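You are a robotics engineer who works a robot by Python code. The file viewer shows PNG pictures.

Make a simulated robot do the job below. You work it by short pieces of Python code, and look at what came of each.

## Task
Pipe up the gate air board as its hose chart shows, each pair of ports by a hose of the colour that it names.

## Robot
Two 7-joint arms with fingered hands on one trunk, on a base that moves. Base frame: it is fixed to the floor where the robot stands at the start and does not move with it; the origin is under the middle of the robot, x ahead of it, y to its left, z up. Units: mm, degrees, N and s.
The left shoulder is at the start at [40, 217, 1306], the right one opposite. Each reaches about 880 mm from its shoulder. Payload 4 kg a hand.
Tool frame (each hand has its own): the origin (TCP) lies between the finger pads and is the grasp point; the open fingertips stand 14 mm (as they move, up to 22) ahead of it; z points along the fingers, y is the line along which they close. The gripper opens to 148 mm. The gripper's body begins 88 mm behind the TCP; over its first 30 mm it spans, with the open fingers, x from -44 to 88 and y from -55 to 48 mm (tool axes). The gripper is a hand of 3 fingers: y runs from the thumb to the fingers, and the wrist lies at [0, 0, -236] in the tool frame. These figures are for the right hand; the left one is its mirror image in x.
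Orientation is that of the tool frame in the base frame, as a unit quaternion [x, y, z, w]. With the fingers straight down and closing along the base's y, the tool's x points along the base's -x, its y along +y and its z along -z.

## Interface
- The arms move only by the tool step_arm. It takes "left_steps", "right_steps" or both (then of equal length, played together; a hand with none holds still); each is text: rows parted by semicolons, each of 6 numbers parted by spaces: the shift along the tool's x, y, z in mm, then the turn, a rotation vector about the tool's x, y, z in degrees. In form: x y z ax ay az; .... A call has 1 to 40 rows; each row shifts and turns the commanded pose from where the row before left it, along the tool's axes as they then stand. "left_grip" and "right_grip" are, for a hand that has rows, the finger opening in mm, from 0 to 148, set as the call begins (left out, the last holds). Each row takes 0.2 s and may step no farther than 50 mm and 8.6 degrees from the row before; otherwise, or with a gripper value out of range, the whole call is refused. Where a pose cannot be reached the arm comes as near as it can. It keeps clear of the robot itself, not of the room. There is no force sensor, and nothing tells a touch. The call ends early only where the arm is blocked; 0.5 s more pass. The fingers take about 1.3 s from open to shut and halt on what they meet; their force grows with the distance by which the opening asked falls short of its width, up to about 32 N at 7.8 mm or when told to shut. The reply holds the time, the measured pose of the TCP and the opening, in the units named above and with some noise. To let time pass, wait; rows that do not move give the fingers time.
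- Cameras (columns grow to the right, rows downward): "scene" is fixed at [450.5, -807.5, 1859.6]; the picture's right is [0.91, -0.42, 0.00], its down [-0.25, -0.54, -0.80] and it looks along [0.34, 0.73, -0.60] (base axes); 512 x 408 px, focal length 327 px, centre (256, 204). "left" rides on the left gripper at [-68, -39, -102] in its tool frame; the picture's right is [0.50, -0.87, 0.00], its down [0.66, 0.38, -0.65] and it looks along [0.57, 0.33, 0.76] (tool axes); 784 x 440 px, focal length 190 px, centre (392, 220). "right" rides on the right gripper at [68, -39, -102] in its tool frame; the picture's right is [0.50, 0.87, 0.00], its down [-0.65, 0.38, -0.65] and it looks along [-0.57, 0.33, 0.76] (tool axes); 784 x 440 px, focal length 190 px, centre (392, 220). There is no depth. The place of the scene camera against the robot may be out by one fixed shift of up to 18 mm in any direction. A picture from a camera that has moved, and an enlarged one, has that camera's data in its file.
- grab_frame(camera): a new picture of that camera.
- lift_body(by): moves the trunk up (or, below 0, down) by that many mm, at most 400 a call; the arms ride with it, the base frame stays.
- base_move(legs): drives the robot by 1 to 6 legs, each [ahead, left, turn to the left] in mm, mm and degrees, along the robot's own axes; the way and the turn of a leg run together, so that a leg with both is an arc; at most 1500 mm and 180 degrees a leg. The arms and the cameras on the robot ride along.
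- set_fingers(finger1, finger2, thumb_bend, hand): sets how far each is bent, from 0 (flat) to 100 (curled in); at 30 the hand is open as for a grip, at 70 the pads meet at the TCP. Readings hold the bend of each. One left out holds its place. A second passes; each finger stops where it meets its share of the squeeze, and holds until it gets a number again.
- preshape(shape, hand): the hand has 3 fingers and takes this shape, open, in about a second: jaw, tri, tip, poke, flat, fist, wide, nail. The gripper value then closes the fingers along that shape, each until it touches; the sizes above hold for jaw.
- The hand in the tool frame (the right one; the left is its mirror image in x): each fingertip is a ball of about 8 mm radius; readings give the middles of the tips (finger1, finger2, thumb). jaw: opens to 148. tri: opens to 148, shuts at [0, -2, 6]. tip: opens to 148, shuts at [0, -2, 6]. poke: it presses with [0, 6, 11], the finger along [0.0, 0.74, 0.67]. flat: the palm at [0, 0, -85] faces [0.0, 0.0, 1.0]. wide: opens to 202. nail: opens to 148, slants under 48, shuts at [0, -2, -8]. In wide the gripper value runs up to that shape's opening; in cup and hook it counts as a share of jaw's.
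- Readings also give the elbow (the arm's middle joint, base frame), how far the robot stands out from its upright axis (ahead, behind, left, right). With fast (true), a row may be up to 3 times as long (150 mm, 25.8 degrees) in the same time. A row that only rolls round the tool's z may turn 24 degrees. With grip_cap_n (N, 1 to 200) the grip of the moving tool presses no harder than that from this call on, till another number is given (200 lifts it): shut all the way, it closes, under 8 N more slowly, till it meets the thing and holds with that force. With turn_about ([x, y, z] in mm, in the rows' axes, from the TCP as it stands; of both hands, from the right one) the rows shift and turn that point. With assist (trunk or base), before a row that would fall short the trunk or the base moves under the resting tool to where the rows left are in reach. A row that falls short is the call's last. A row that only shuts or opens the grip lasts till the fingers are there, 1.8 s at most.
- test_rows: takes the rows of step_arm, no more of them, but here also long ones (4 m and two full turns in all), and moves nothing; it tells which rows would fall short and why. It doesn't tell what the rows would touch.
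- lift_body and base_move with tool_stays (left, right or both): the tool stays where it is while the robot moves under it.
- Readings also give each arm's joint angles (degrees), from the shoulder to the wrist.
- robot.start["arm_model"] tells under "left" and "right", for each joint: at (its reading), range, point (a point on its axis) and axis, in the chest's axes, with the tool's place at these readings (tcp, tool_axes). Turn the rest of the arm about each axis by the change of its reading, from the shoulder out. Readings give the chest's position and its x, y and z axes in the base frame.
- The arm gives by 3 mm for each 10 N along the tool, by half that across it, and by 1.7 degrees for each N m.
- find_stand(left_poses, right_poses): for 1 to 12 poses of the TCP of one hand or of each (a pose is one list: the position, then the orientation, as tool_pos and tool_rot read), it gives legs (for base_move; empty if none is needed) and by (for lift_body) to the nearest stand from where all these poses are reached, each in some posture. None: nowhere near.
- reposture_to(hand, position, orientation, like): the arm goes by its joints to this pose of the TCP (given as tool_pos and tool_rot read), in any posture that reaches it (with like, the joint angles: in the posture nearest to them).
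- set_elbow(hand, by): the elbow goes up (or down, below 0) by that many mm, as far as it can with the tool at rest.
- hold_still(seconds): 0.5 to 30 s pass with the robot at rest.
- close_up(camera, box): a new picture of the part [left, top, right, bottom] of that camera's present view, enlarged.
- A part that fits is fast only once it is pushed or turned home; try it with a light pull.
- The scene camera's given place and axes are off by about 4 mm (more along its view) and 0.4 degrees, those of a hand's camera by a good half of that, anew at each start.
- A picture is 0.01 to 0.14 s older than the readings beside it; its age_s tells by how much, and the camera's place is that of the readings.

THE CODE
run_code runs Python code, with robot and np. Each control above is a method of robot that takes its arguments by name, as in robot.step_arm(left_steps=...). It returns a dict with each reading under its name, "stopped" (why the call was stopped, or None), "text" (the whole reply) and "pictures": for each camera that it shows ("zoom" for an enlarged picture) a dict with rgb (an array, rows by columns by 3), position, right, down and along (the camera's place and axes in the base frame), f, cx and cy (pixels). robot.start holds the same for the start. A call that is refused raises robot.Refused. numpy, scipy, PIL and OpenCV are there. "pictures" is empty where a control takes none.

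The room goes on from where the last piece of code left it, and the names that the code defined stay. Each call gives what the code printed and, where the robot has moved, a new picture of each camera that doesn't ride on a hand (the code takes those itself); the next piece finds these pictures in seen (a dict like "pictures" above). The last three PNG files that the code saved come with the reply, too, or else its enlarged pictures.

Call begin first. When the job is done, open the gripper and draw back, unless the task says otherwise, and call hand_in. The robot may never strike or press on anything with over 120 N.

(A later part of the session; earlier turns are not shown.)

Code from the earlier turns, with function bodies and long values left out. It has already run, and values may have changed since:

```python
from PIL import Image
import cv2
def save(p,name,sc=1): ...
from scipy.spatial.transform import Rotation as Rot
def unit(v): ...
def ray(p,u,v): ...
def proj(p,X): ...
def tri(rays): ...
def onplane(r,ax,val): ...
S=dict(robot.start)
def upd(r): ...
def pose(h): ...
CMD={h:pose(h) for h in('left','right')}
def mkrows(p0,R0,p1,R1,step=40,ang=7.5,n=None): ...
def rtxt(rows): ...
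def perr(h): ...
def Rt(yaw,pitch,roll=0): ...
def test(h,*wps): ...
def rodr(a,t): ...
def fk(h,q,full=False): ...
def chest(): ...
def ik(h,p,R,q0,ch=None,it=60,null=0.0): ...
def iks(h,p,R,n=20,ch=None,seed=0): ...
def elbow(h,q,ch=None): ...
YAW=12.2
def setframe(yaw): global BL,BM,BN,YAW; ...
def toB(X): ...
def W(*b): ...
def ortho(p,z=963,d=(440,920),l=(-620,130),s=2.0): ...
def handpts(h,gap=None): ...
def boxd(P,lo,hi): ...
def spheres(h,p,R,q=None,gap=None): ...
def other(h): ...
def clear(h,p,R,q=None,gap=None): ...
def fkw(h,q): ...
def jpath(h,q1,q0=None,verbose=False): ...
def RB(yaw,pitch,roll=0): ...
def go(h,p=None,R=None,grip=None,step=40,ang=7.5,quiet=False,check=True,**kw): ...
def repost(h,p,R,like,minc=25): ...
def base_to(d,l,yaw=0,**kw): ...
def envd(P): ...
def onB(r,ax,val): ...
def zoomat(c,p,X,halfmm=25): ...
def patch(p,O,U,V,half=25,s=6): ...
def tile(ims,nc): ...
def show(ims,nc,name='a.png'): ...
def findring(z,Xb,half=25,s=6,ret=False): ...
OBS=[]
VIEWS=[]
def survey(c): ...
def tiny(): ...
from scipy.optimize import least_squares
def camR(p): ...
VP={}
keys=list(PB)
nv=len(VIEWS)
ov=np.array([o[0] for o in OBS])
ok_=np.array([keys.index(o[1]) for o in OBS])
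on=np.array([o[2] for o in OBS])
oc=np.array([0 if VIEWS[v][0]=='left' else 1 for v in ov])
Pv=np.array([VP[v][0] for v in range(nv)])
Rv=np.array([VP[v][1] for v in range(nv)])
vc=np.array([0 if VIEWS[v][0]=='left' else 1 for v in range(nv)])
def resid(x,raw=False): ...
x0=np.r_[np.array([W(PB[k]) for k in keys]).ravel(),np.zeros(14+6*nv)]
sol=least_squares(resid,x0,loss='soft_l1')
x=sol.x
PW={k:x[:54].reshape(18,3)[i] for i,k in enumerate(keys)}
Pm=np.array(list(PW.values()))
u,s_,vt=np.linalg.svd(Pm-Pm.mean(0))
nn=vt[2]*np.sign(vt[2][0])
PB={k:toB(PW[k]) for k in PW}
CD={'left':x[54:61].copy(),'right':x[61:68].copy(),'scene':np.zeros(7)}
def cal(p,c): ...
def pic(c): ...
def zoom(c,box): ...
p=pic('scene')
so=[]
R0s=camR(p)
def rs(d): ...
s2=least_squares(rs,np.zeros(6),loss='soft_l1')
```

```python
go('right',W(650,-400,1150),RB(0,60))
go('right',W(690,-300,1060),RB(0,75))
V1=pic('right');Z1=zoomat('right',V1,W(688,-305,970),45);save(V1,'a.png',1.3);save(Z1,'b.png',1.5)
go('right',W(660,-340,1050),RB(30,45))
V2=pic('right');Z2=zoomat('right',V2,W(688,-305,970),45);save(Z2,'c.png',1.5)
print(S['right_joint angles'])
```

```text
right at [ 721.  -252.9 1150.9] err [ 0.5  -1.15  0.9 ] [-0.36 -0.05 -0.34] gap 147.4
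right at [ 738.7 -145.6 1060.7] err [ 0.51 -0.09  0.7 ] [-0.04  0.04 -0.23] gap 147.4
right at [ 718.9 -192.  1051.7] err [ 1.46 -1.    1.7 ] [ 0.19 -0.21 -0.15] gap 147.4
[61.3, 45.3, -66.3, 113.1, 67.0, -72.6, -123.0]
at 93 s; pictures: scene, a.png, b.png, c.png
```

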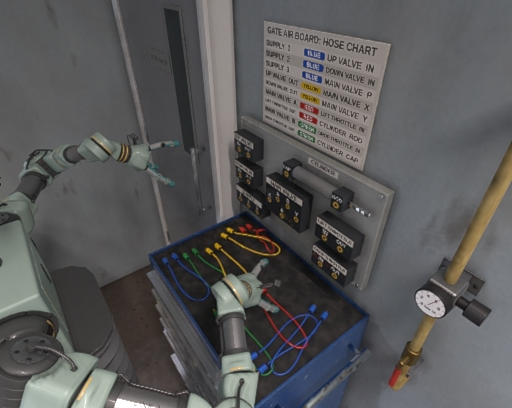

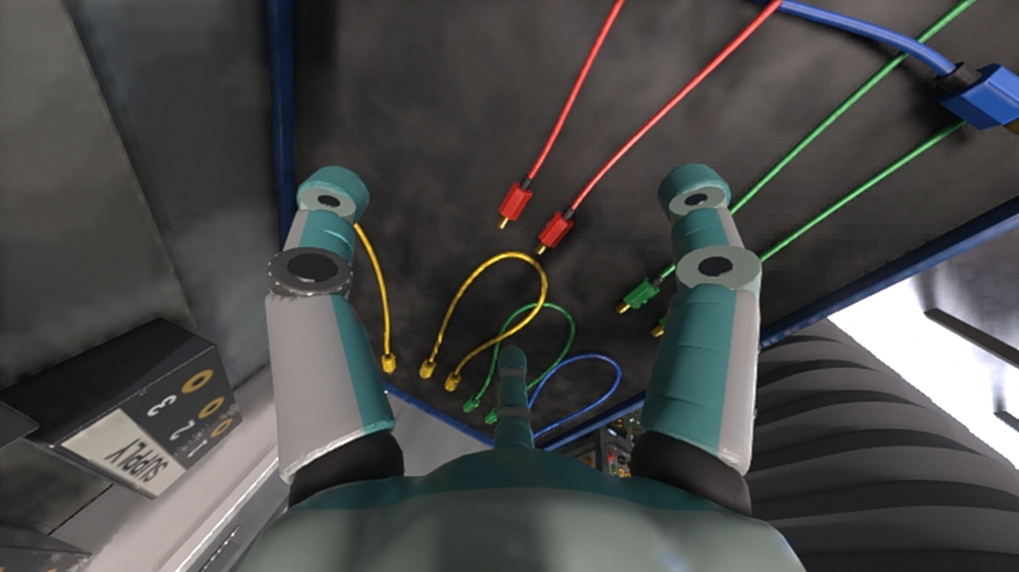

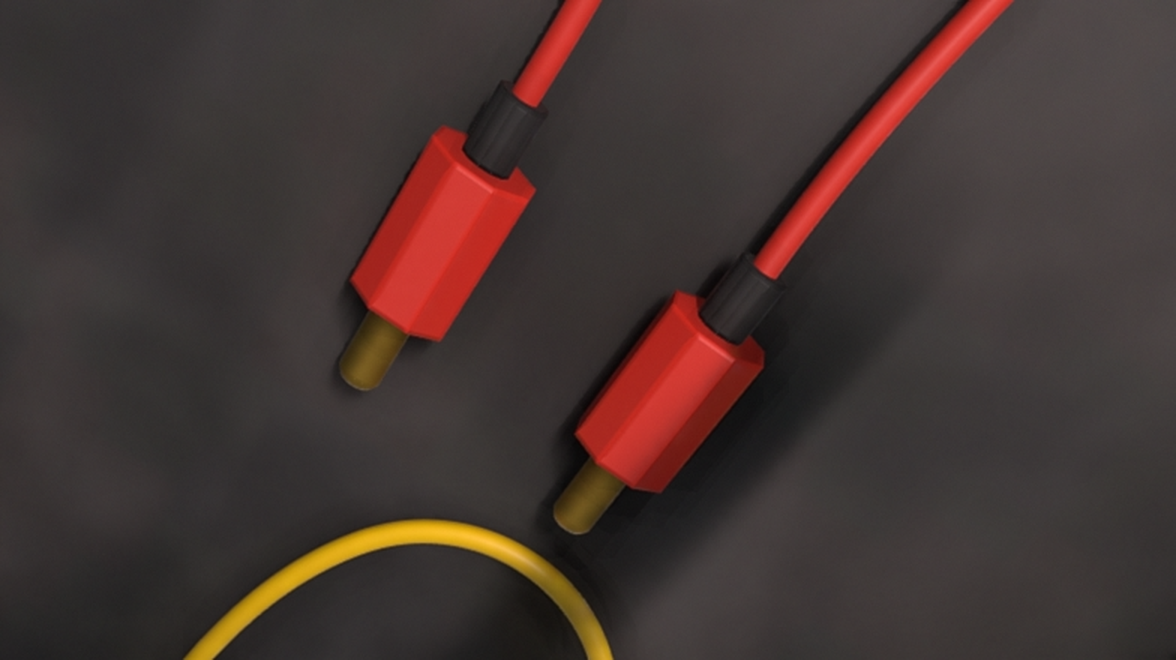

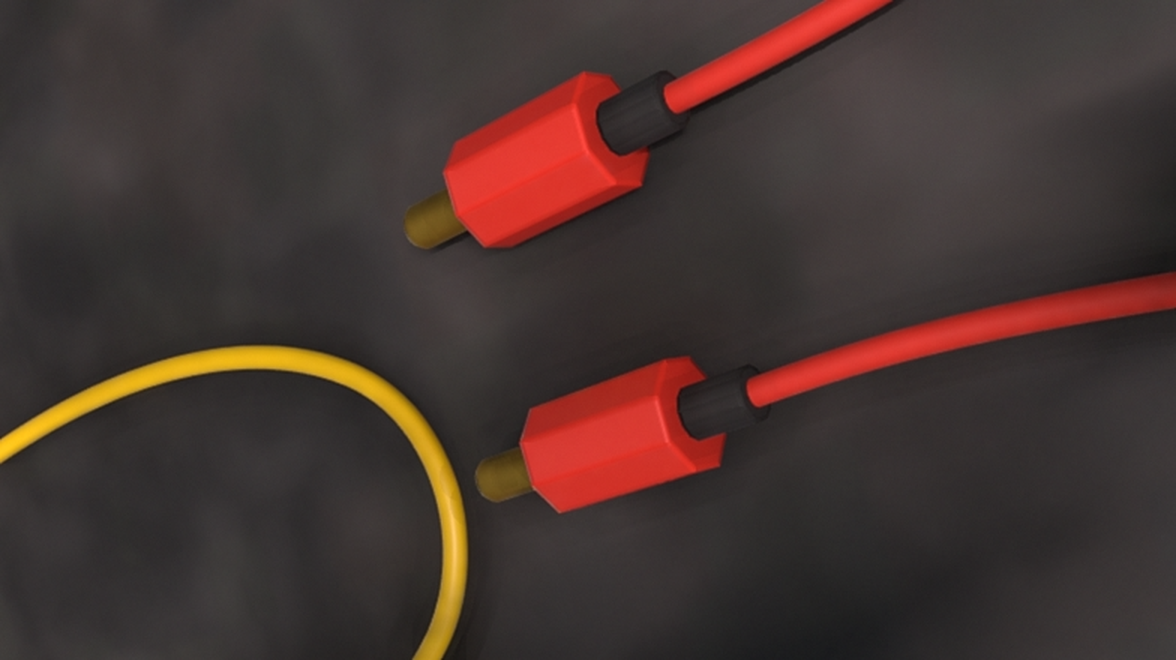

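```python
DIM=np.array([9.8,26.,3.5,13.,1.0])  # hex circumradius, body length, stem radius, stem length, tip chamfer
def cscore(rgb,col):
    f=cv2.GaussianBlur(np.asarray(rgb).astype(np.float32),(0,0),0.8);R,G,B=f[...,0],f[...,1],f[...,2];m=f.max(-1)+25
    if col=='red': s=(R-np.maximum(G,B))/m
    elif col=='green': s=(G-np.maximum(R,B))/m*1.3
    elif col=='blue': s=(B-np.maximum(R,G))/m*1.3
    elif col=='yellow': s=(np.minimum(R,G*1.25)-B)/m
    elif col=='brass': s=(np.minimum(R,G*1.3)-B)/m*1.3
    elif col=='teal': s=(np.minimum(G,B*1.1)-R)/m*(np.abs(G-B)<0.22*m)
    return s
TH=np.linspace(0,2*np.pi,24,endpoint=False)
def model(dim):
    Rh,Lb,rs,Ls,ch=dim;h=np.arange(6)*np.pi/3
    body=np.array([[x,Rh*np.cos(t),Rh*np.sin(t)] for x in(0,-Lb) for t in h])
    stem=np.array([[x,r*np.cos(t),r*np.sin(t)] for x,r in((0,rs),(Ls-ch*1.5,rs),(Ls,rs-ch)) for t in TH])
    boot=np.array([[x,r*np.cos(t),r*np.sin(t)] for x,r in((-Lb,4.8),(-Lb-12,4.8),(-Lb-30,6)) for t in TH])
    return body,stem,boot
def samp(im,P): 
    P=(P-0.5).astype(np.float32);return cv2.remap(im,P[...,0],P[...,1],cv2.INTER_LINEAR,borderMode=cv2.BORDER_REPLICATE)
def edges(v,o,R,dim,Kmm,usestem=True):
    parts=model(dim);uv=[proj(v,o+m@R.T) for m in parts];hull=[cv2.convexHull(u.astype(np.float32),returnPoints=False)[:,0] for u in uv]
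    poly=[u[h].astype(np.float32) for u,h in zip(uv,hull)];sc=v['f']/((o-v['position'])@v['along']);out=[];H,Wd=v['rgb'].shape[:2]
    for pi in (0,1) if usestem else (0,):
        u=uv[pi];h=hull[pi];cen=u[h].mean(0);I=[];Pp=[];N=[]
        for i,j in zip(h,np.roll(h,-1)):
            L=np.linalg.norm(u[j]-u[i])
            if L<0.5: continue
            n=np.array([u[j][1]-u[i][1],u[i][0]-u[j][0]])/L;n*=np.sign(n@(u[i]-cen));k=max(1,int(L/sc/1.0))
            for t in (np.arange(k)+0.5)/k:
                P=u[i]*(1-t)+u[j]*t
                if not(3<P[0]<Wd-3 and 3<P[1]<H-3): continue
                if any(cv2.pointPolygonTest(poly[q],(float(P[0]),float(P[1])),True)>-0.6*sc for q in range(3) if q!=pi): continue
                I.append((pi,i,j,t));Pp.append(P);N.append(n)
        if not I: continue
        Pp=np.array(Pp);N=np.array(N);K=max(3,Kmm*sc);ss=np.arange(-K-3,K+3.01,0.5);L=Pp[:,None]+N[:,None]*ss[None,:,None]
        val=samp(v['sc'][pi],L);tl=samp(v['teal'],L);g=val[:,:-8]-val[:,8:];g2=g*np.exp(-0.5*(ss[4:-4]/(1.5*K))**2);j=g2.argmax(1)
        for a in range(len(I)):
            jj=j[a]
            if g[a,jj]<0.13 or jj in(0,g.shape[1]-1) or val[a,jj]<0.22 or val[a,jj+8]>0.25 or tl[a,jj+4:jj+14].max()>0.12: continue
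            seg=val[a,jj:jj+9];mid=(seg[0]+seg[-1])/2;k=np.argmax(seg<mid);s0=ss[jj+k-1]+0.5*(seg[k-1]-mid)/(seg[k-1]-seg[k]+1e-9)
            out.append((*I[a],*(Pp[a]+N[a]*s0),*N[a],sc))
    return np.array(out).reshape(-1,9)
def prep(v,col):
    v=dict(v);v['sc']=[cscore(v['rgb'],col),cscore(v['rgb'],'brass')];v['teal']=cscore(v['rgb'],'teal');return v
def fitplug(views,col,o,R,dim=None,freedim=False,Ks=(5,3,2,1.2,0.8,0.6),prior=None,usestem=True,vshift=0):
    dim=DIM.copy() if dim is None else np.array(dim,float);views=[prep(v,col) for v in views];o=np.array(o,float);nv=len(views);sh=np.zeros((nv,3))
    for K in Ks:
        E=[edges(v,o+sh[i],R,dim,K,usestem) for i,v in enumerate(views)]
        if sum(len(e) for e in E)<12: return None
        def f(x):
            o2=o+x[:3];R2=R@Rot.from_rotvec(x[3:6]/20).as_matrix();d2=dim+x[6:11] if freedim else dim;parts=model(d2);rr=[];allp=np.vstack(parts[:2]);s2=sh+x[11:].reshape(-1,3) if vshift else sh
            for vi,(v,e) in enumerate(zip(views,E)):
                if not len(e): continue
                u=proj(v,o2+s2[vi]+allp@R2.T);ofs=(e[:,0]*12).astype(int);t=e[:,3:4]
                P=u[ofs+e[:,1].astype(int)]*(1-t)+u[ofs+e[:,2].astype(int)]*t
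                rr.append(((P-e[:,4:6])*e[:,6:8]).sum(1)/e[:,8])
            rr.append(x[:11]*0.03)
            if vshift: rr.append(s2.ravel()*vshift)
            if prior: rr.append(prior(o2,R2))
            return np.concatenate(rr)
        s=least_squares(f,np.zeros(11+(3*nv if vshift else 0)),loss='soft_l1',f_scale=max(0.1,K/6),max_nfev=12)
        o=o+s.x[:3];R=R@Rot.from_rotvec(s.x[3:6]/20).as_matrix()
        if vshift: sh=sh+s.x[11:].reshape(-1,3)
        if freedim: dim=dim+s.x[6:11]
    n=sum(len(e) for e in E);r=s.fun[:n]
    return dict(o=o,R=R,dim=dim,n=[len(e) for e in E],ns=[int(e[:,0].sum()) for e in E],rms=float(np.sqrt(np.mean(r**2))),med=float(np.median(np.abs(r))),E=E,sh=sh,inl=int((np.abs(r)<0.25).sum()))
def overlay(v,F,vi=0,crop=32,size=380):
    im=np.ascontiguousarray(np.asarray(v['rgb']).astype(np.uint8)).copy();o=F['o']+F['sh'][vi] if 'sh' in F else F['o']
    c=proj(v,o+F['R'][:,0]*-8);sc=v['f']/((o-v['position'])@v['along'])*np.linalg.norm(o-v['position'])/((o-v['position'])@v['along']);k=size/(2*crop*sc)
    M=np.array([[k,0,size/2-k*(c[0]-0.5)-0.5],[0,k,size/2-k*(c[1]-0.5)-0.5]]);im=cv2.warpAffine(im,M,(size,size),flags=cv2.INTER_LINEAR)
    for m in model(F.get('dim',DIM))[:2]:
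        u=(proj(v,o+m@F['R'].T)-c)*k+size/2-0.5;h=cv2.convexHull(u.astype(np.float32))
        cv2.polylines(im,[np.round(h*16).astype(np.int32)],True,(255,255,255),1,cv2.LINE_AA,4)
    return im
def Rplug(yaw,pitch=0,roll=0): return Rot.from_euler('ZYX',[yaw+YAW,pitch,roll],degrees=True).as_matrix()
def desc(F):
    a=toB(F['R'][:,0]);e=Rot.from_matrix(BM.T@F['R']).as_euler('ZYX',degrees=True)
    return f"o={toB(F['o'])} yaw={e[0]:.1f} pitch={e[1]:.1f} roll={(e[2]+30)%60-30:.1f} n={F['n']} ns={F['ns']} rms={F['rms']:.2f} med={F['med']:.2f}"
ims=[]
for a,b in [((398,305),(478,205)),((620,455),(552,462))]:
    o,e=tri([ray(Z1,a[0]/1.5,a[1]/1.5),ray(Z2,b[0]/1.5,b[1]/1.5)]);print(toB(o),e)
    F=fitplug([Z1,Z2],'red',o,Rplug(90),freedim=True,vshift=0.5);print(desc(F),F['dim'],F['sh'])
    ims+=[overlay(Z1,F,0),overlay(Z2,F,1)]
show(ims,4)
```

```text
[ 712.82 -290.09  965.74] [0.69 0.69]
o=[ 713.17 -290.25  965.4 ] yaw=89.8 pitch=-0.6 roll=-19.9 n=[97, 86] ns=[30, 22] rms=0.11 med=0.03 [ 8.73 24.78  3.47 13.33  0.75] [[-0.1   0.05  0.  ]
 [ 0.1  -0.05 -0.  ]]
[ 673.03 -290.73  967.44] [0.29 0.29]
o=[ 673.12 -289.68  965.77] yaw=89.1 pitch=1.6 roll=9.5 n=[95, 83] ns=[28, 23] rms=0.17 med=0.06 [ 8.55 25.34  3.53 13.31  0.6 ] [[-0.24  0.07  0.08]
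 [ 0.24 -0.07 -0.08]]
at 93 s; pictures: a.png
```

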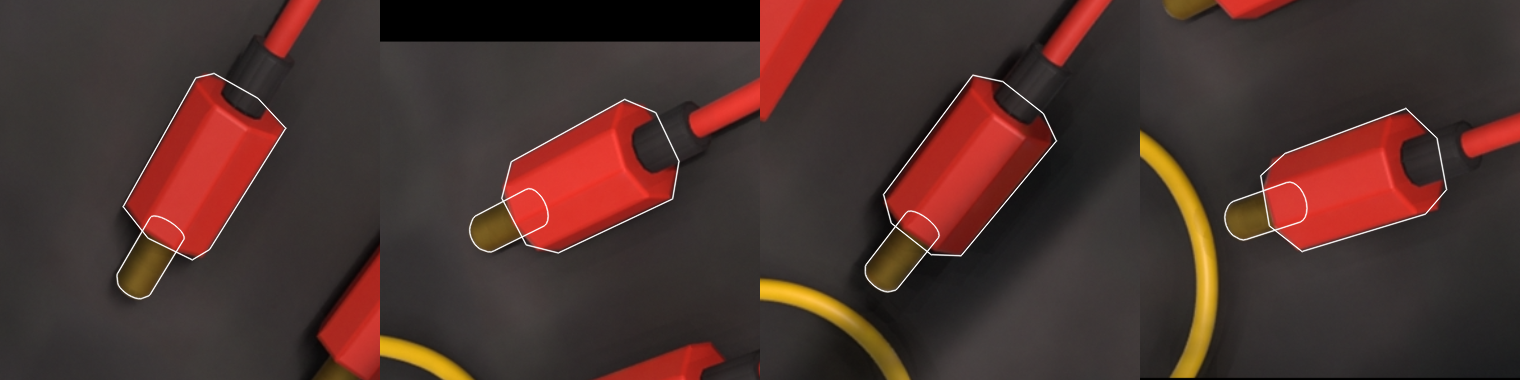

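```python
DIM=np.array([8.73,24.9,3.5,13.3,0.75]);TZ=957.;AZ=965.5
go('right',W(640,-330,1180),RB(0,33),grip=18)
go('right',W(640,-230,1200),RB(0,0,0))
go('left',W(640,0,1200),RB(-60,10,60))
def toolpatch(v,h,plane='yz',half=80,s=3,cz=-45):
    p,R=pose(h)
    if plane=='yz': im=patch(v,p+R[:,2]*cz,R[:,2],R[:,1],half,s)
    else: im=patch(v,p+R[:,2]*cz,R[:,2],R[:,0],half,s)
    im=np.ascontiguousarray(im)
    for a in range(-120,41,20):
        x=int((a-cz+half)*s);cv2.line(im,(x,0),(x,im.shape[0]),(255,255,0) if a==0 else (120,120,120),1);cv2.putText(im,str(a),(x+2,12),0,0.4,(255,255,255))
    for a in range(-80,81,20):
        y=int((a+half)*s);cv2.line(im,(0,y),(im.shape[1],y),(255,255,0) if a==0 else (120,120,120),1);cv2.putText(im,str(a),(2,y-2),0,0.4,(255,255,255))
    return im
ims=[]
for tb in (None,80,100):
    if tb: upd(robot.set_fingers(thumb_bend=tb,finger1=60,finger2=60,hand='right'))
    v=pic('left');p,R=pose('right');z=zoomat('left',v,p-45*R[:,2],70);ims.append(toolpatch(z,'right'));print(S['right_bend'],S['right_fingertips'])
print(R.T@(v['position']-p))
show(ims,3)
```

```text
right at [ 696.4 -186.  1179.8] err [ 0.64 -0.49 -0.2 ] [ 0.15 -0.16 -0.18] gap 21.4
right at [ 675.5  -88.8 1201.1] err [ 1.12 -0.98  1.1 ] [ 0.03  0.29 -0.46] gap 18.6
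left at [ 626.4  137.2 1199.1] err [ 1.2   0.34 -0.9 ] [0.11 0.14 0.08] gap 148.0
[65.0, 65.0, 65.0] [[14.9, 8.2, 6.1], [-14.6, 7.7, 6.0], [0.4, -16.9, 6.7]]
[60.0, 60.0, 85.0] [[23.3, 13.0, 5.6], [-22.5, 13.3, 6.3], [0.5, 10.3, -8.9]]
[60.0, 60.0, 100.0] [[23.3, 13.0, 5.6], [-22.5, 13.3, 6.3], [0.0, 28.2, -37.8]]
[-303.39  -90.96  -44.13]
at 105 s; pictures: scene, a.png
```

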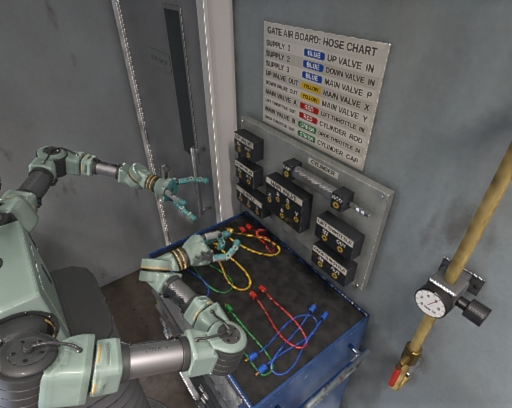

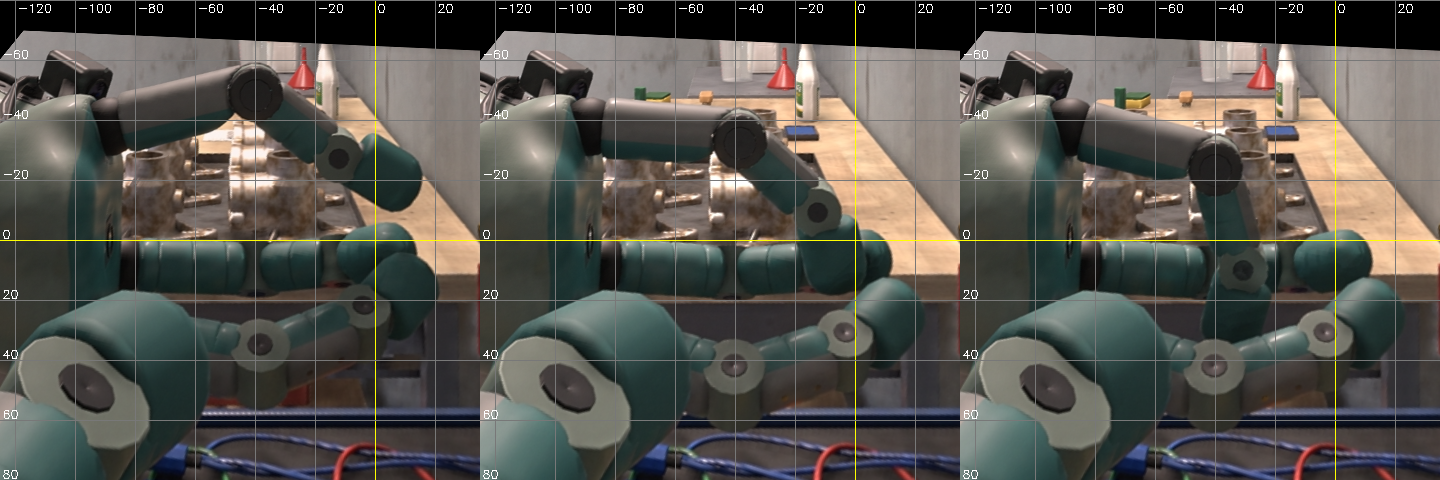

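```python
go('left',W(600,230,1280),RB(-20,25,20))
go('right',W(640,-330,1230),RB(0,40))
def ortho(p,z=AZ,d=(450,920),l=(-600,110),s=1.6,grid=True):
    ll=l[1]-(np.arange(int((l[1]-l[0])*s))+0.5)/s;dd=d[1]-(np.arange(int((d[1]-d[0])*s))+0.5)/s
    Lg,Dg=np.meshgrid(ll,dd);X=np.stack([Dg,Lg,np.full_like(Dg,z)],-1)@BM.T
    uv=proj(p,X).astype(np.float32);uv[((X-p['position'])@p['along'])<5]=-100
    im=cv2.remap(np.asarray(p['rgb']).astype(np.uint8),uv[...,0]-0.5,uv[...,1]-0.5,cv2.INTER_CUBIC)
    if grid:
        for a in range(-700,200,50):
            for b in range(400,950,50):
                x=int((l[1]-a)*s);y=int((d[1]-b)*s);cv2.drawMarker(im,(x,y),(200,200,200),cv2.MARKER_CROSS,5)
            cv2.putText(im,str(a),(int((l[1]-a)*s)-14,im.shape[0]-4),0,0.42,(255,255,255))
        for b in range(400,950,50): cv2.putText(im,str(b),(1,int((d[1]-b)*s)+4),0,0.42,(255,255,255))
    return im
def table(name='a.png',**k):
    Image.fromarray(ortho(zoom('scene',[140,200,380,408]),**k)).save(name)
table()
```

```text
left at [ 536.8  354.4 1279. ] err [-0.14  1.42 -1.  ] [-0.27  0.1   0.03] gap 148.0
right at [ 695.5 -185.4 1230.3] err [-0.26  0.11  0.3 ] [ 0.19 -0.12 -0.44] gap 37.0
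at 109 s; pictures: scene, a.png
```

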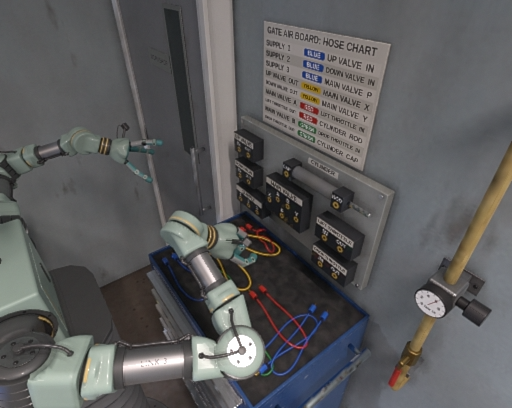

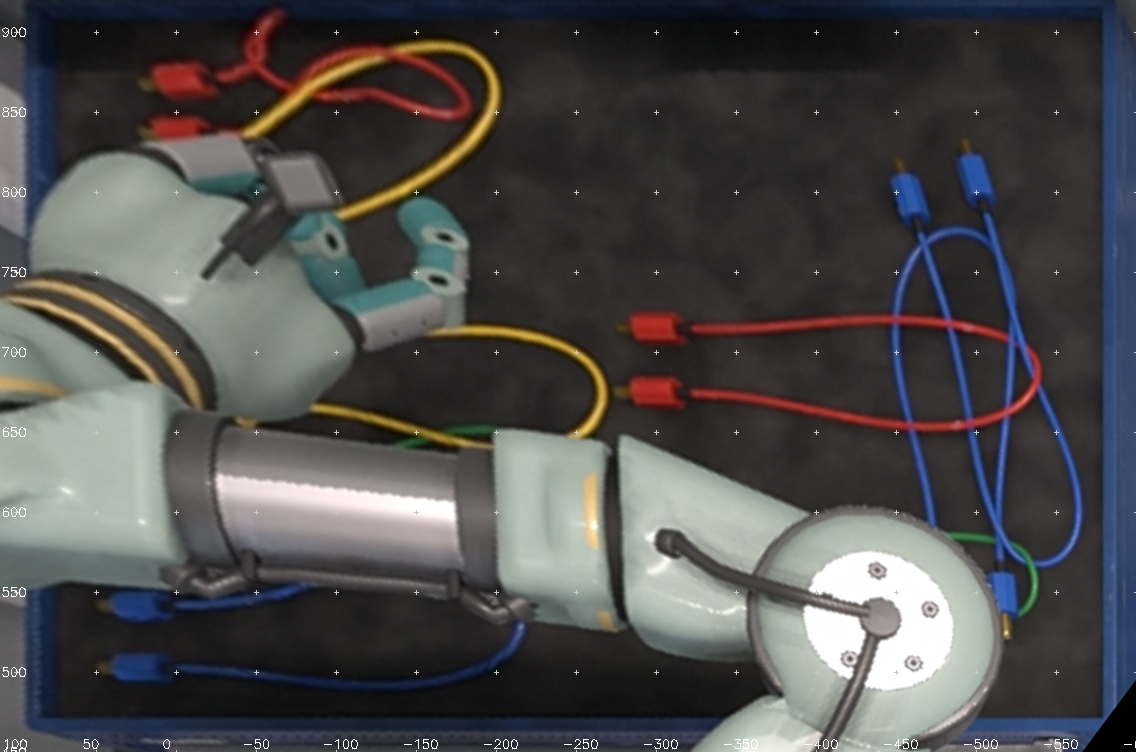

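```python
print(S['right_joint angles'])
for pit in (50,60):
    print(test('right',(W(542,0,1100),RB(90,pit)),(W(542,20,970),RB(90,pit))).split('\n')[0])
print(test('right',(W(600,-100,1100),RB(0,85)),(W(542,0,1100),RB(90,85)),(W(542,20,970),RB(90,50))).split('\n')[0])
for name,p,R in [('pick',W(542,20,970),RB(90,50)),('pick yn',W(710,-10,970),RB(90,50)),('ins S3',W(830,-88,1104),RB(0,50)),('ins P',W(830,-228,1176),RB(0,50)),('ins cap',W(830,-238,1345),RB(0,50)),('pick back',W(600,-150,970),RB(0,110)),('pick -90',W(600,-250,970),RB(-90,50)),('pick -90 rear',W(600,-250,970),RB(90,110)),('pick 90 rear',W(600,-50,970),RB(-90,110)),('pick 180 rear',W(600,-150,970),RB(0,70)),('ins rear',W(830,-228,1176),RB(180,110))]:
    print(name)
    for q,m in iks('right',p,R)[:4]: print('  ',q.round(),round(m),toB(elbow('right',q)).round())
```

```text
[78.4, 30.7, -58.6, 123.8, 94.3, -138.0, -57.2]
every row is in reach
every row is in reach
right hand would fall short: row 3 (row 3: joint 7 at its end (1 is at the shoulder); short by 27.0 mm and 7.0 degrees; another posture of the arm reaches the last pose; with assist the robot looks for a place from which the rows are in reach)
pick
   [  69.    2.  -89.   78. -113.   56.  -33.] 25 [ 449. -394. 1179.]
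   [  93.   -6. -128.   78.  -54.   19.  -40.] 17 [ 467. -349. 1309.]
   [  90.   -4. -123.   78.  124.  -23.  158.] 14 [ 469. -361. 1293.]
   [  97.  -10. -135.   78.  -23.   14.  -62.] 12 [ 463. -330. 1331.]
pick yn
ins S3
ins P
   [  90.    5.  -79.   53.   79.  -86. -105.] 28 [ 473. -413. 1316.]
   [ 102.    4. -107.   53. -123.   70.   38.] 27 [ 467. -410. 1373.]
   [  82.    1.  -57.   53.   64.  -97. -109.] 24 [ 471. -395. 1272.]
   [ 71. -18.  -3.  53. 134. 104. -19.] 5 [ 444. -298. 1222.]
ins cap
   [ 114.   -3. -103.   30. -112.   83.   11.] 20 [ 441. -363. 1448.]
   [ 107.   -3.  -72.   30.   90.  -95. -119.] 20 [ 451. -362. 1420.]
   [ 101.   -7.  -41.   30.   64. -104. -121.] 16 [ 456. -346. 1395.]
   [ 98. -20.  18.  30. 121. 105. -24.] 3 [ 445. -294. 1383.]
pick back
   [  81.  -14. -104.   24. -108.  114.   -0.] 9 [ 449. -296. 1248.]
   [  74.  -14.  -68.   24.  119. -128.  -97.] 9 [ 443. -294. 1225.]
pick -90
   [  87.  -13. -125.   52. -129.  121.  113.] 10 [ 455. -304. 1272.]
pick -90 rear
   [  91.    1. -117.   70. -118.  101.  -52.] 24 [ 472. -392. 1302.]
   [  75.    4.  -87.   70.  116. -132. -156.] 16 [ 461. -411. 1216.]
   [  64.    2.  -66.   70.  153.  162. -106.] 2 [ 440. -396. 1156.]
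pick 90 rear
   [  81.   -2.  -97.   64. -106.   72.  134.] 21 [ 465. -369. 1245.]
   [ 65.  -4. -67.  64.  96. -98.  -0.] 19 [ 440. -358. 1165.]
   [  48.  -21.  -23.   64.   68. -130.   -5.] 2 [ 375. -270. 1102.]
pick 180 rear
   [  75.    6.  -91.   89.   87. -103.  -63.] 29 [ 460. -422. 1211.]
   [  91.    3. -113.   89. -133.   79.   73.] 26 [ 473. -403. 1301.]
   [  50.   -1.  -56.   89.   77. -137.  -69.] 22 [ 399. -380. 1088.]
   [ 41. -10. -40.  89. 129. 146. -15.] 13 [ 359. -332. 1054.]
ins rear
at 109 s; pictures: scene
```

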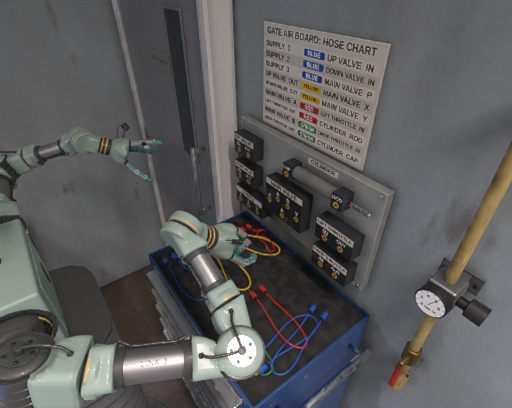

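```python
base_to(100,0)
go('right',W(542,0,1080),RB(90,50));print(S['right_joint angles'])
def locate(cams,col,d,l,yaw,z=None,flat=True,name='a.png',pitch=0,Ks=(6,4,2.5,1.5,0.8,0.6),views=None):
    z=AZ if z is None else z;o=W(d,l,z);R0=Rplug(yaw,pitch)
    if views is None:
        views=[]
        for c in cams:
            zz=zoomat(c,pic(c),o-8*R0[:,0],38)
            if zz is not None: views.append(zz)
    pr=(lambda o2,R2:np.r_[(o2[2]-12*R2[2,0]-AZ)*0.6,R2[2,0]*10]) if flat else None
    Fs=[fitplug(views,col,o,Rplug(yaw,pitch,r),prior=pr,vshift=0.6 if len(views)>1 else 0,Ks=Ks) for r in (0,20,40)]
    Fs=[F for F in Fs if F];F=max(Fs,key=lambda F:F['inl']);print(desc(F),'inl',F['inl'])
    if name: show([overlay(v,F,i,size=300) for i,v in enumerate(views)],4,name)
    return F
F=locate(['right','scene'],'blue',542,38,90)
save(pic('right'),'b.png')
```

```text
base [99.87 -2.51] 0.1525751881064057 None
right at [ 528.6  115.2 1079.9] err [-0.86 -0.7  -0.1 ] [-0.01  0.13  0.04] gap 37.3
[50.9, 25.1, -43.0, 115.2, 113.2, -107.6, -164.4]
o=[541.1   32.03 966.31] yaw=91.5 pitch=-2.8 roll=-21.6 n=[45, 80] ns=[32, 20] rms=0.34 med=0.21 inl 72
at 115 s; pictures: scene, a.png, b.png
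```

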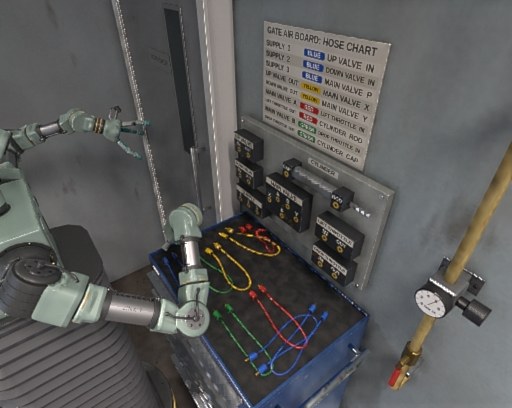

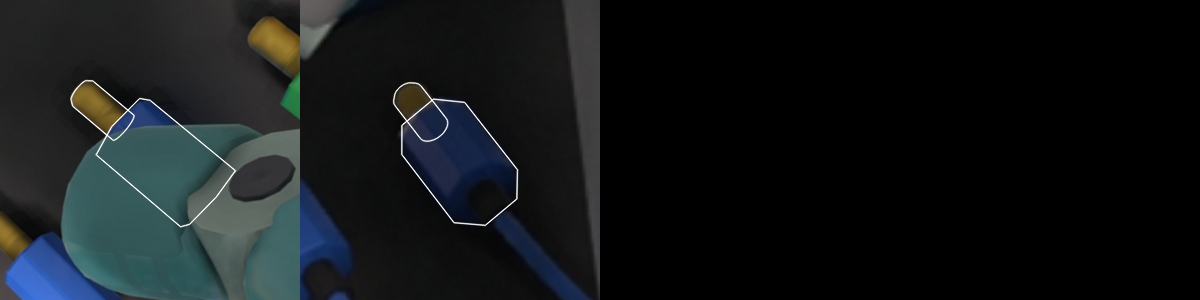

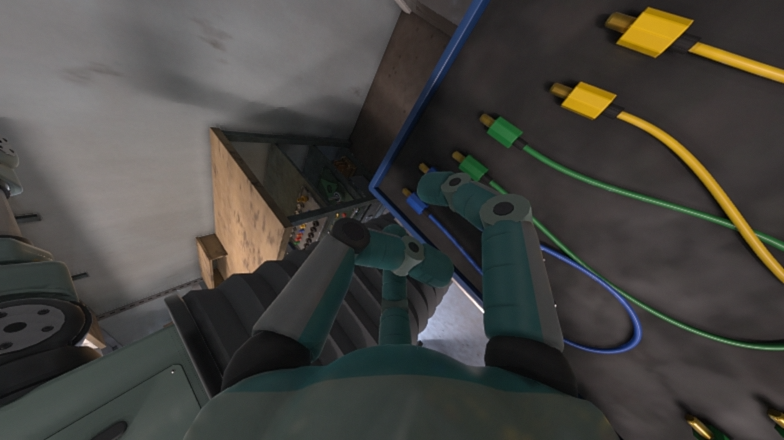

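```python
PIN=np.array([0,9.6,6.])
def gpose(F,th=50,back=15,dz=1.5):
    a=F['R'][:,0];yaw=np.degrees(np.arctan2(a[1],a[0]));R=Rt(yaw,th);c=F['o']-back*a;c=c+[0,0,dz]
    return c-R@PIN,R
def fing(h,f=None,t=None,f2=None):
    k={}
    if f is not None: k.update(finger1=f,finger2=f if f2 is None else f2)
    if t is not None: k['thumb_bend']=t
    r=upd(robot.set_fingers(hand=h,**k));print('fingers',S[h+'_bend'],S[h+'_fingertips'],r['stopped'] or '');return r
p,R=gpose(F);print(test('right',(p-40*R[:,2],R),(p,R)).split('\n')[0])
go('right',p-40*R[:,2],R);fing('right',61)
F=locate(['right'],'blue',541,32,90);print(S['right_joint angles'])
```

```text
every row is in reach
right at [ 531.4  112.6 1006.9] err [ 0.79  1.72 -1.58] [0.06 0.17 0.2 ] gap 36.7
fingers [61.0, 61.0, 99.0] [[21.0, 11.8, 5.5], [-21.2, 12.0, 6.3], [0.0, 28.2, -37.8]] 
o=[541.28  31.59 966.  ] yaw=90.4 pitch=0.4 roll=26.5 n=[87] ns=[28] rms=0.12 med=0.05 inl 83
[35.1, 16.4, -29.8, 110.8, 109.2, -121.8, -172.5]
at 117 s; pictures: scene, a.png
```

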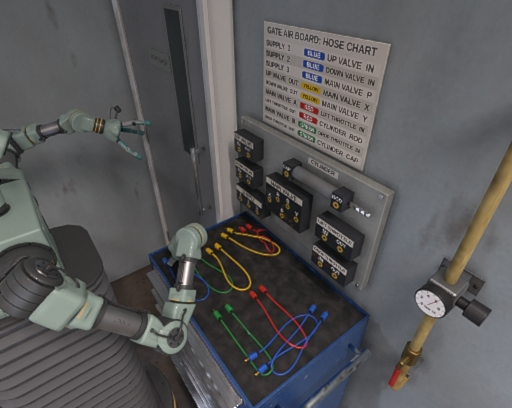

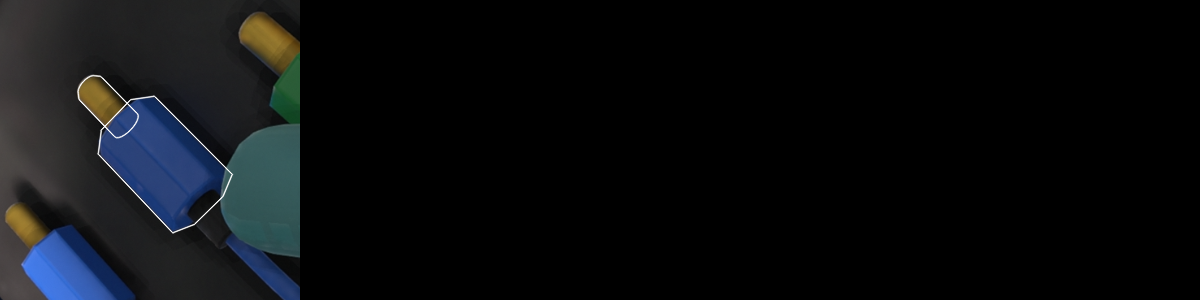

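```python
def fine(h,p,R=None,tol=0.7,n=2,**kw):
    # command so that the measured pose lands on p
    R=CMD[h][1] if R is None else R
    for i in range(n):
        e=pose(h)[0]-p
        if np.linalg.norm(e)<tol: break
        go(h,CMD[h][0]-e*(1 if np.linalg.norm(e)>2.5 else 0.8),R,quiet=True,**kw)
    return toB(pose(h)[0]-p)
def cl(h): return clear(h,*pose(h),S[h+'_joint angles']).round()
p,R=gpose(F);print(cl('right'),toB(S['right_elbow']))
go('right',p-12*R[:,2],R,step=15);print(fine('right',p-12*R[:,2]))
go('right',CMD['right'][0]+12*R[:,2],R,step=6);print(toB(pose('right')[0]-p),S['right_fingertips'],S['right_joint angles'],cl('right'))
def look(h,name='a.png',half=32):
    v=pic(h);p,R=pose(h);z=zoomat(h,v,p+R@[0,5,10],half);save(z,name);return z
z=look('right')
```

```text
[ 30.  43. 216. 232. 500. 386.] [ 370.4  -308.03 1034.1 ]
right at [524.9 127.9 989. ] err [-1.35  0.04  1.43] [ 0.02 -0.17  0.13] gap 35.7
[-0.7  -1.55 -7.07]
right at [523.9 133.4 976.9] err [-0.97 -0.52  4.  ] [0.15 0.06 0.22] gap 38.4
[-1.05 -1.8  -1.48] [[27.0, 8.8, 4.2], [-18.9, 7.7, 3.4], [0.0, 28.2, -37.8]] [26.7, 2.0, -18.1, 108.2, 105.5, -139.7, -171.7] [ -1.  21. 219. 221. 548. 374.]
at 121 s; pictures: scene, a.png
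```

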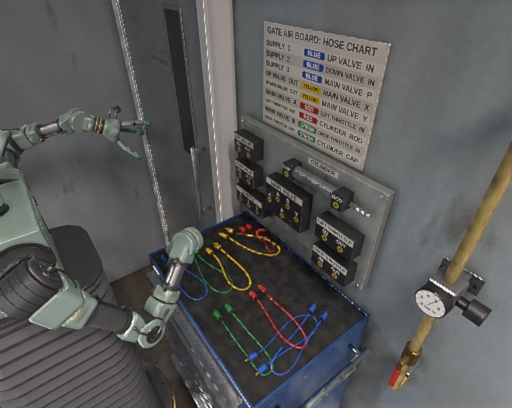

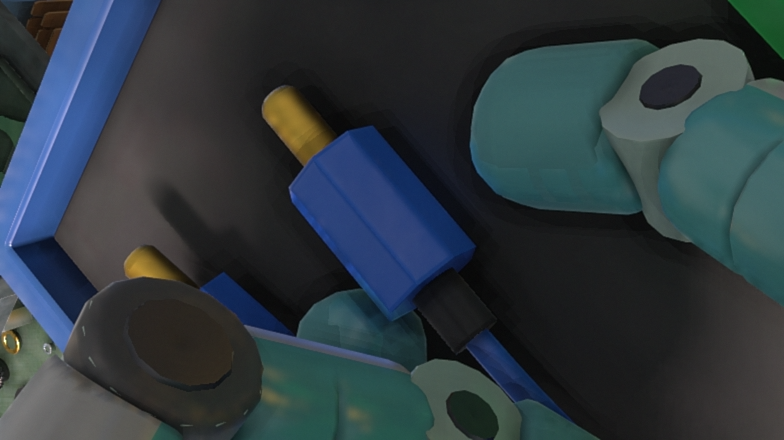

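```python
go('right',CMD['right'][0]+[0,0,15],step=15)
go('right',W(560,-30,1150),RB(60,55));print(S['right_joint angles'])
for tgt in [(W(560,-30,1170),RB(60,55)),(W(600,-60,1200),RB(45,45)),(W(600,-60,1200),RB(45,30))]:
    q,e,m=ik('right',*tgt,[85,20,-100,100,-115,70,0],null=0.5);print(q.round(),m,jpath('right',q,verbose=False))
```

```text
right at [523.4 134.9 987.5] err [-1.47  0.98 -0.4 ] [-0.09 -0.14  0.03] gap 36.0
right at [ 552.6   90.3 1149.8] err [-0.86 -0.14 -0.2 ] [-0.11  0.21  0.22] gap 36.3
[57.4, 21.0, -36.6, 126.0, 117.6, -134.6, -111.6]
[  99.   39.  -90.  124. -117.   70.   11.] 19.640645124905745 [118.91 140.03 165.91 155.14 367.31 293.41]
[  99.   44.  -89.  127. -130.   68.   29.] 16.550918047121584 [118.91 140.03 159.   161.28 365.15 314.31]
[  77.   49.  -71.  135. -149.   67.   30.] 9.37003711126917 [118.91 140.03 152.04 176.01 373.1  336.1 ]
at 124 s; pictures: scene
```

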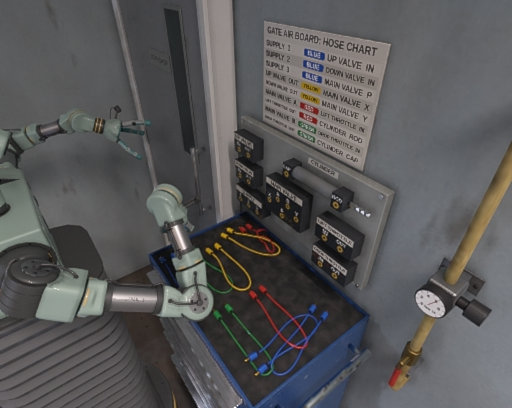

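```python
repost('right',W(560,-30,1170),RB(60,55),[99,39,-90,124,-117,70,11])
print(test('right',(W(830,-88,1104),RB(0,50)),(W(830,-228,1176),RB(0,50)),(W(830,-36,1324),RB(0,50))).split('\n')[0])
p,R=gpose(F);go('right',p-40*R[:,2],R);print(S['right_joint angles'],cl('right'))
for i in range(3):
    upd(robot.hold_still(seconds=0.5));print(perr('right')[0])
F=locate(['right'],'blue',541,32,90);print(S['right_fingertips'])
```

```text
right None (array([0.74, 1.26, 0.  ]), array([-0.1 ,  0.32,  0.26])) [98.1, 38.7, -88.8, 125.4, -118.2, 71.2, 11.5] planned [  99.   39.  -90.  124. -117.   70.   11.]
every row is in reach
right at [ 530.7  110.8 1009. ] err [ 0.48  0.49 -0.02] [-0.09 -0.14  0.03] gap 36.2
[77.7, 37.1, -96.3, 111.4, -103.9, 49.5, -34.3] [ 31.  53. 217. 233. 371. 382.]
[ 0.58  0.49 -0.22]
[0.48 0.59 0.08]
[0.58 0.49 0.08]
o=[537.49  35.88 966.51] yaw=88.0 pitch=0.4 roll=27.6 n=[94] ns=[28] rms=0.12 med=0.05 inl 90
[[20.5, 12.7, 6.0], [-20.1, 11.2, 5.8], [0.0, 28.2, -37.8]]
at 134 s; pictures: scene, a.png
```

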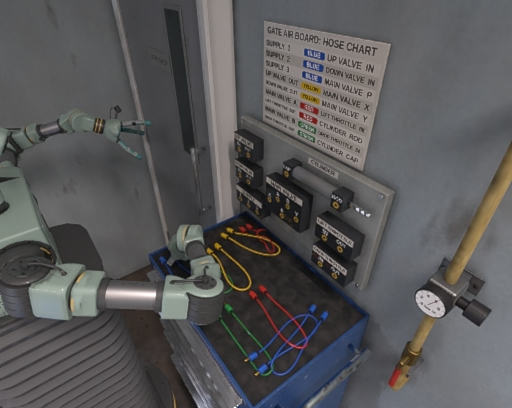

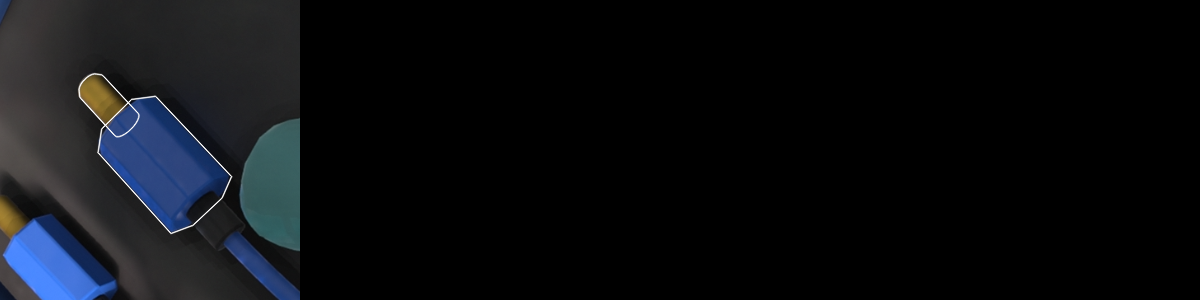

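```python
def inhand(h,col,F0=None,extra=(),name='a.png',Ks=(4,2.5,1.5,0.8,0.6),rolls=(0,20,40),th=50):
    v=pic(h);p,R=pose(h)
    if F0 is None:
        a=np.array([0,-np.sin(np.radians(th)),np.cos(np.radians(th))]);ot=PIN+15*a;Rp=np.column_stack([a,[-1,0,0],np.cross(a,[-1,0,0])])
    else: ot,Rp=F0['ot'],F0['Rt']
    o=p+R@ot;views=[zoomat(h,v,o-5*(R@Rp[:,0]),27)]
    for c in extra:
        z=zoomat(c,pic(c),o-5*(R@Rp[:,0]),30)
        if z is not None: views.append(z)
    pr=lambda o2,R2:np.array([(R.T@(o2-15*R2[:,0]-p))[0]*0.15])
    Fs=[fitplug(views,col,o,R@Rp@Rot.from_euler('x',r,degrees=True).as_matrix(),Ks=Ks,prior=pr,vshift=0.6 if len(views)>1 else 0) for r in rolls]
    Fs=[F for F in Fs if F]
    if not Fs:
        save(views[0],name);print('no fit');return None
    F=max(Fs,key=lambda F:F['inl']);o=F['o']+F['sh'][0];F['ot']=R.T@(o-p);F['Rt']=R.T@F['R'];a=F['Rt'][:,0];F['views']=views
    d=PIN-F['ot'];al=d@a;pe=d-al*a
    print(f"inhand th={np.degrees(np.arctan2(-a[1],a[2])):.1f} side={np.degrees(np.arcsin(a[0])):.1f} back={-al:.1f} x={-pe[0]:.1f} pinch above axis={pe@np.cross(a,[-1,0,0]):.1f} ot={F['ot']} n={F['n']} ns={F['ns']} inl={F['inl']} med={F['med']:.2f}")
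    if name: show([overlay(v,F,i,size=340) for i,v in enumerate(views)],len(views),name)
    return F
p,R=gpose(F)
go('right',p-10*R[:,2],R,step=15);e=perr('right')[0]
go('right',p-e,R,step=6);print(toB(pose('right')[0]-p),S['right_fingertips'])
G=inhand('right','blue',name='a.png')
fing('right',75)
G=inhand('right','blue',G,name='b.png')
```

```text
right at [520.7 133.7 986.1] err [ 0.09  1.35 -0.44] [-0.09  0.14  0.31] gap 36.2
right at [520.2 137.2 981.5] err [ 0.84 -0.13  2.19] [-0.09  0.18  0.2 ] gap 36.4
[ 0.42 -1.6   2.62] [[20.4, 11.2, 5.6], [-20.1, 11.2, 5.8], [0.0, 28.2, -37.8]]
inhand th=50.3 side=0.4 back=16.4 x=-0.4 pinch above axis=5.9 ot=[-0.29  0.79 21.  ] n=[85] ns=[29] inl=83 med=0.04
fingers [71.0, 63.0, 100.0] [[8.9, 1.5, 2.6], [-17.8, 6.7, 7.5], [0.0, 28.2, -37.8]] 
no fit
at 137 s; pictures: scene, a.png, b.png
```

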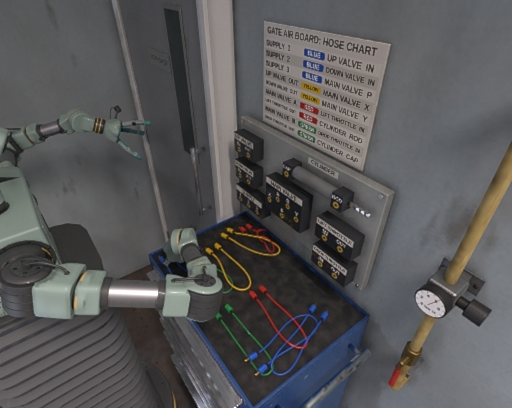

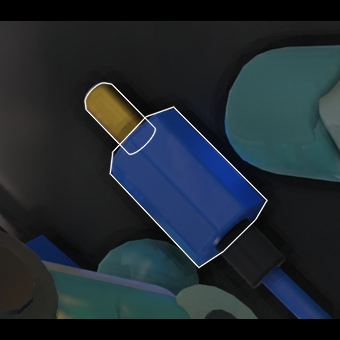

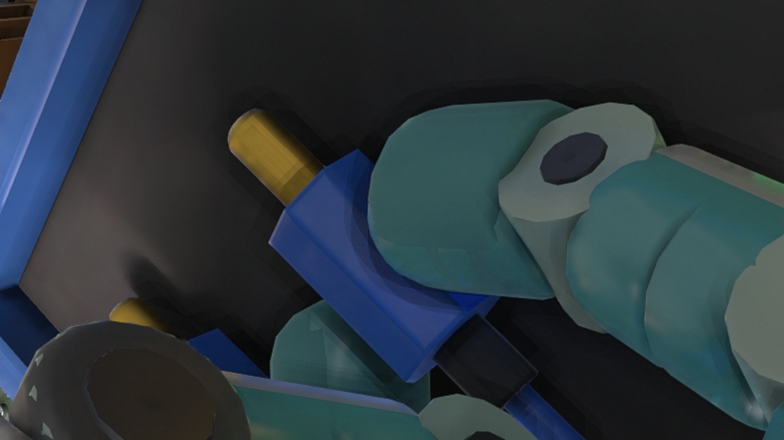

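```python
for tgt in [(W(545,200,1060),RB(-90,20,60)),(W(560,190,1050),RB(-70,25,60)),(W(545,170,1040),RB(-70,30,30)),(W(545,170,1040),RB(-70,30,0))]:
    print(test('left',tgt).split('\n')[0],clear('left',*tgt).round())
print(S['left_joint angles'])
```

```text
every row is in reach [122. 127. 252. 196. 870. 144.]
every row is in reach [116. 120. 242. 177. 865.  99.]
every row is in reach [ 83.  90. 255. 188. 834.  79.]
every row is in reach [ 71.  85. 285. 206. 831.  93.]
[159.0, 90.2, -145.3, 113.6, -101.9, 43.8, -25.0]
at 137 s; pictures: scene
```

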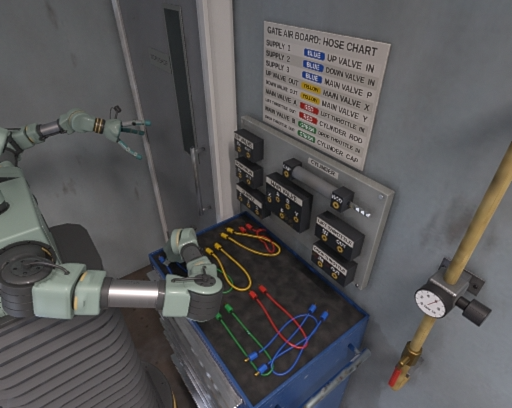

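```python
go('left',W(545,200,1060),RB(-90,20,60));print(S['left_joint angles'],cl('left'))
v=pic('left');z=zoomat('left',v,W(537,25,968),35);save(z,'a.png',1.5)
p,R=pose('right');zr=zoomat('right',pic('right'),p+R@[0,5,10],30)
F2=locate(None,'blue',534,38,90,flat=False,views=[z,zr],name='b.png');print(F2['sh'])
for t in S['right_fingertips'][:2]: print(toB(p+R@t),proj(z,p+R@t)*1.5)
```

```text
left at [ 487.   313.1 1061.4] err [-2.63  1.18  1.4 ] [-0.09  0.    0.27] gap 148.0
[60.5, 66.4, -79.7, 97.3, -45.6, 64.8, -172.7] [123. 129. 255. 198. 872. 146.]
o=[534.83  39.17 969.67] yaw=84.5 pitch=-3.2 roll=15.8 n=[45, 54] ns=[18, 32] rms=0.21 med=0.11 inl 84
[[-0.78 -0.13  0.85]
 [ 0.77  0.13 -0.83]]
[546.57  23.48 973.6 ] [529.5  293.62]
[518.75  23.55 970.83] [693.34 308.1 ]
at 140 s; pictures: scene, a.png, b.png
```

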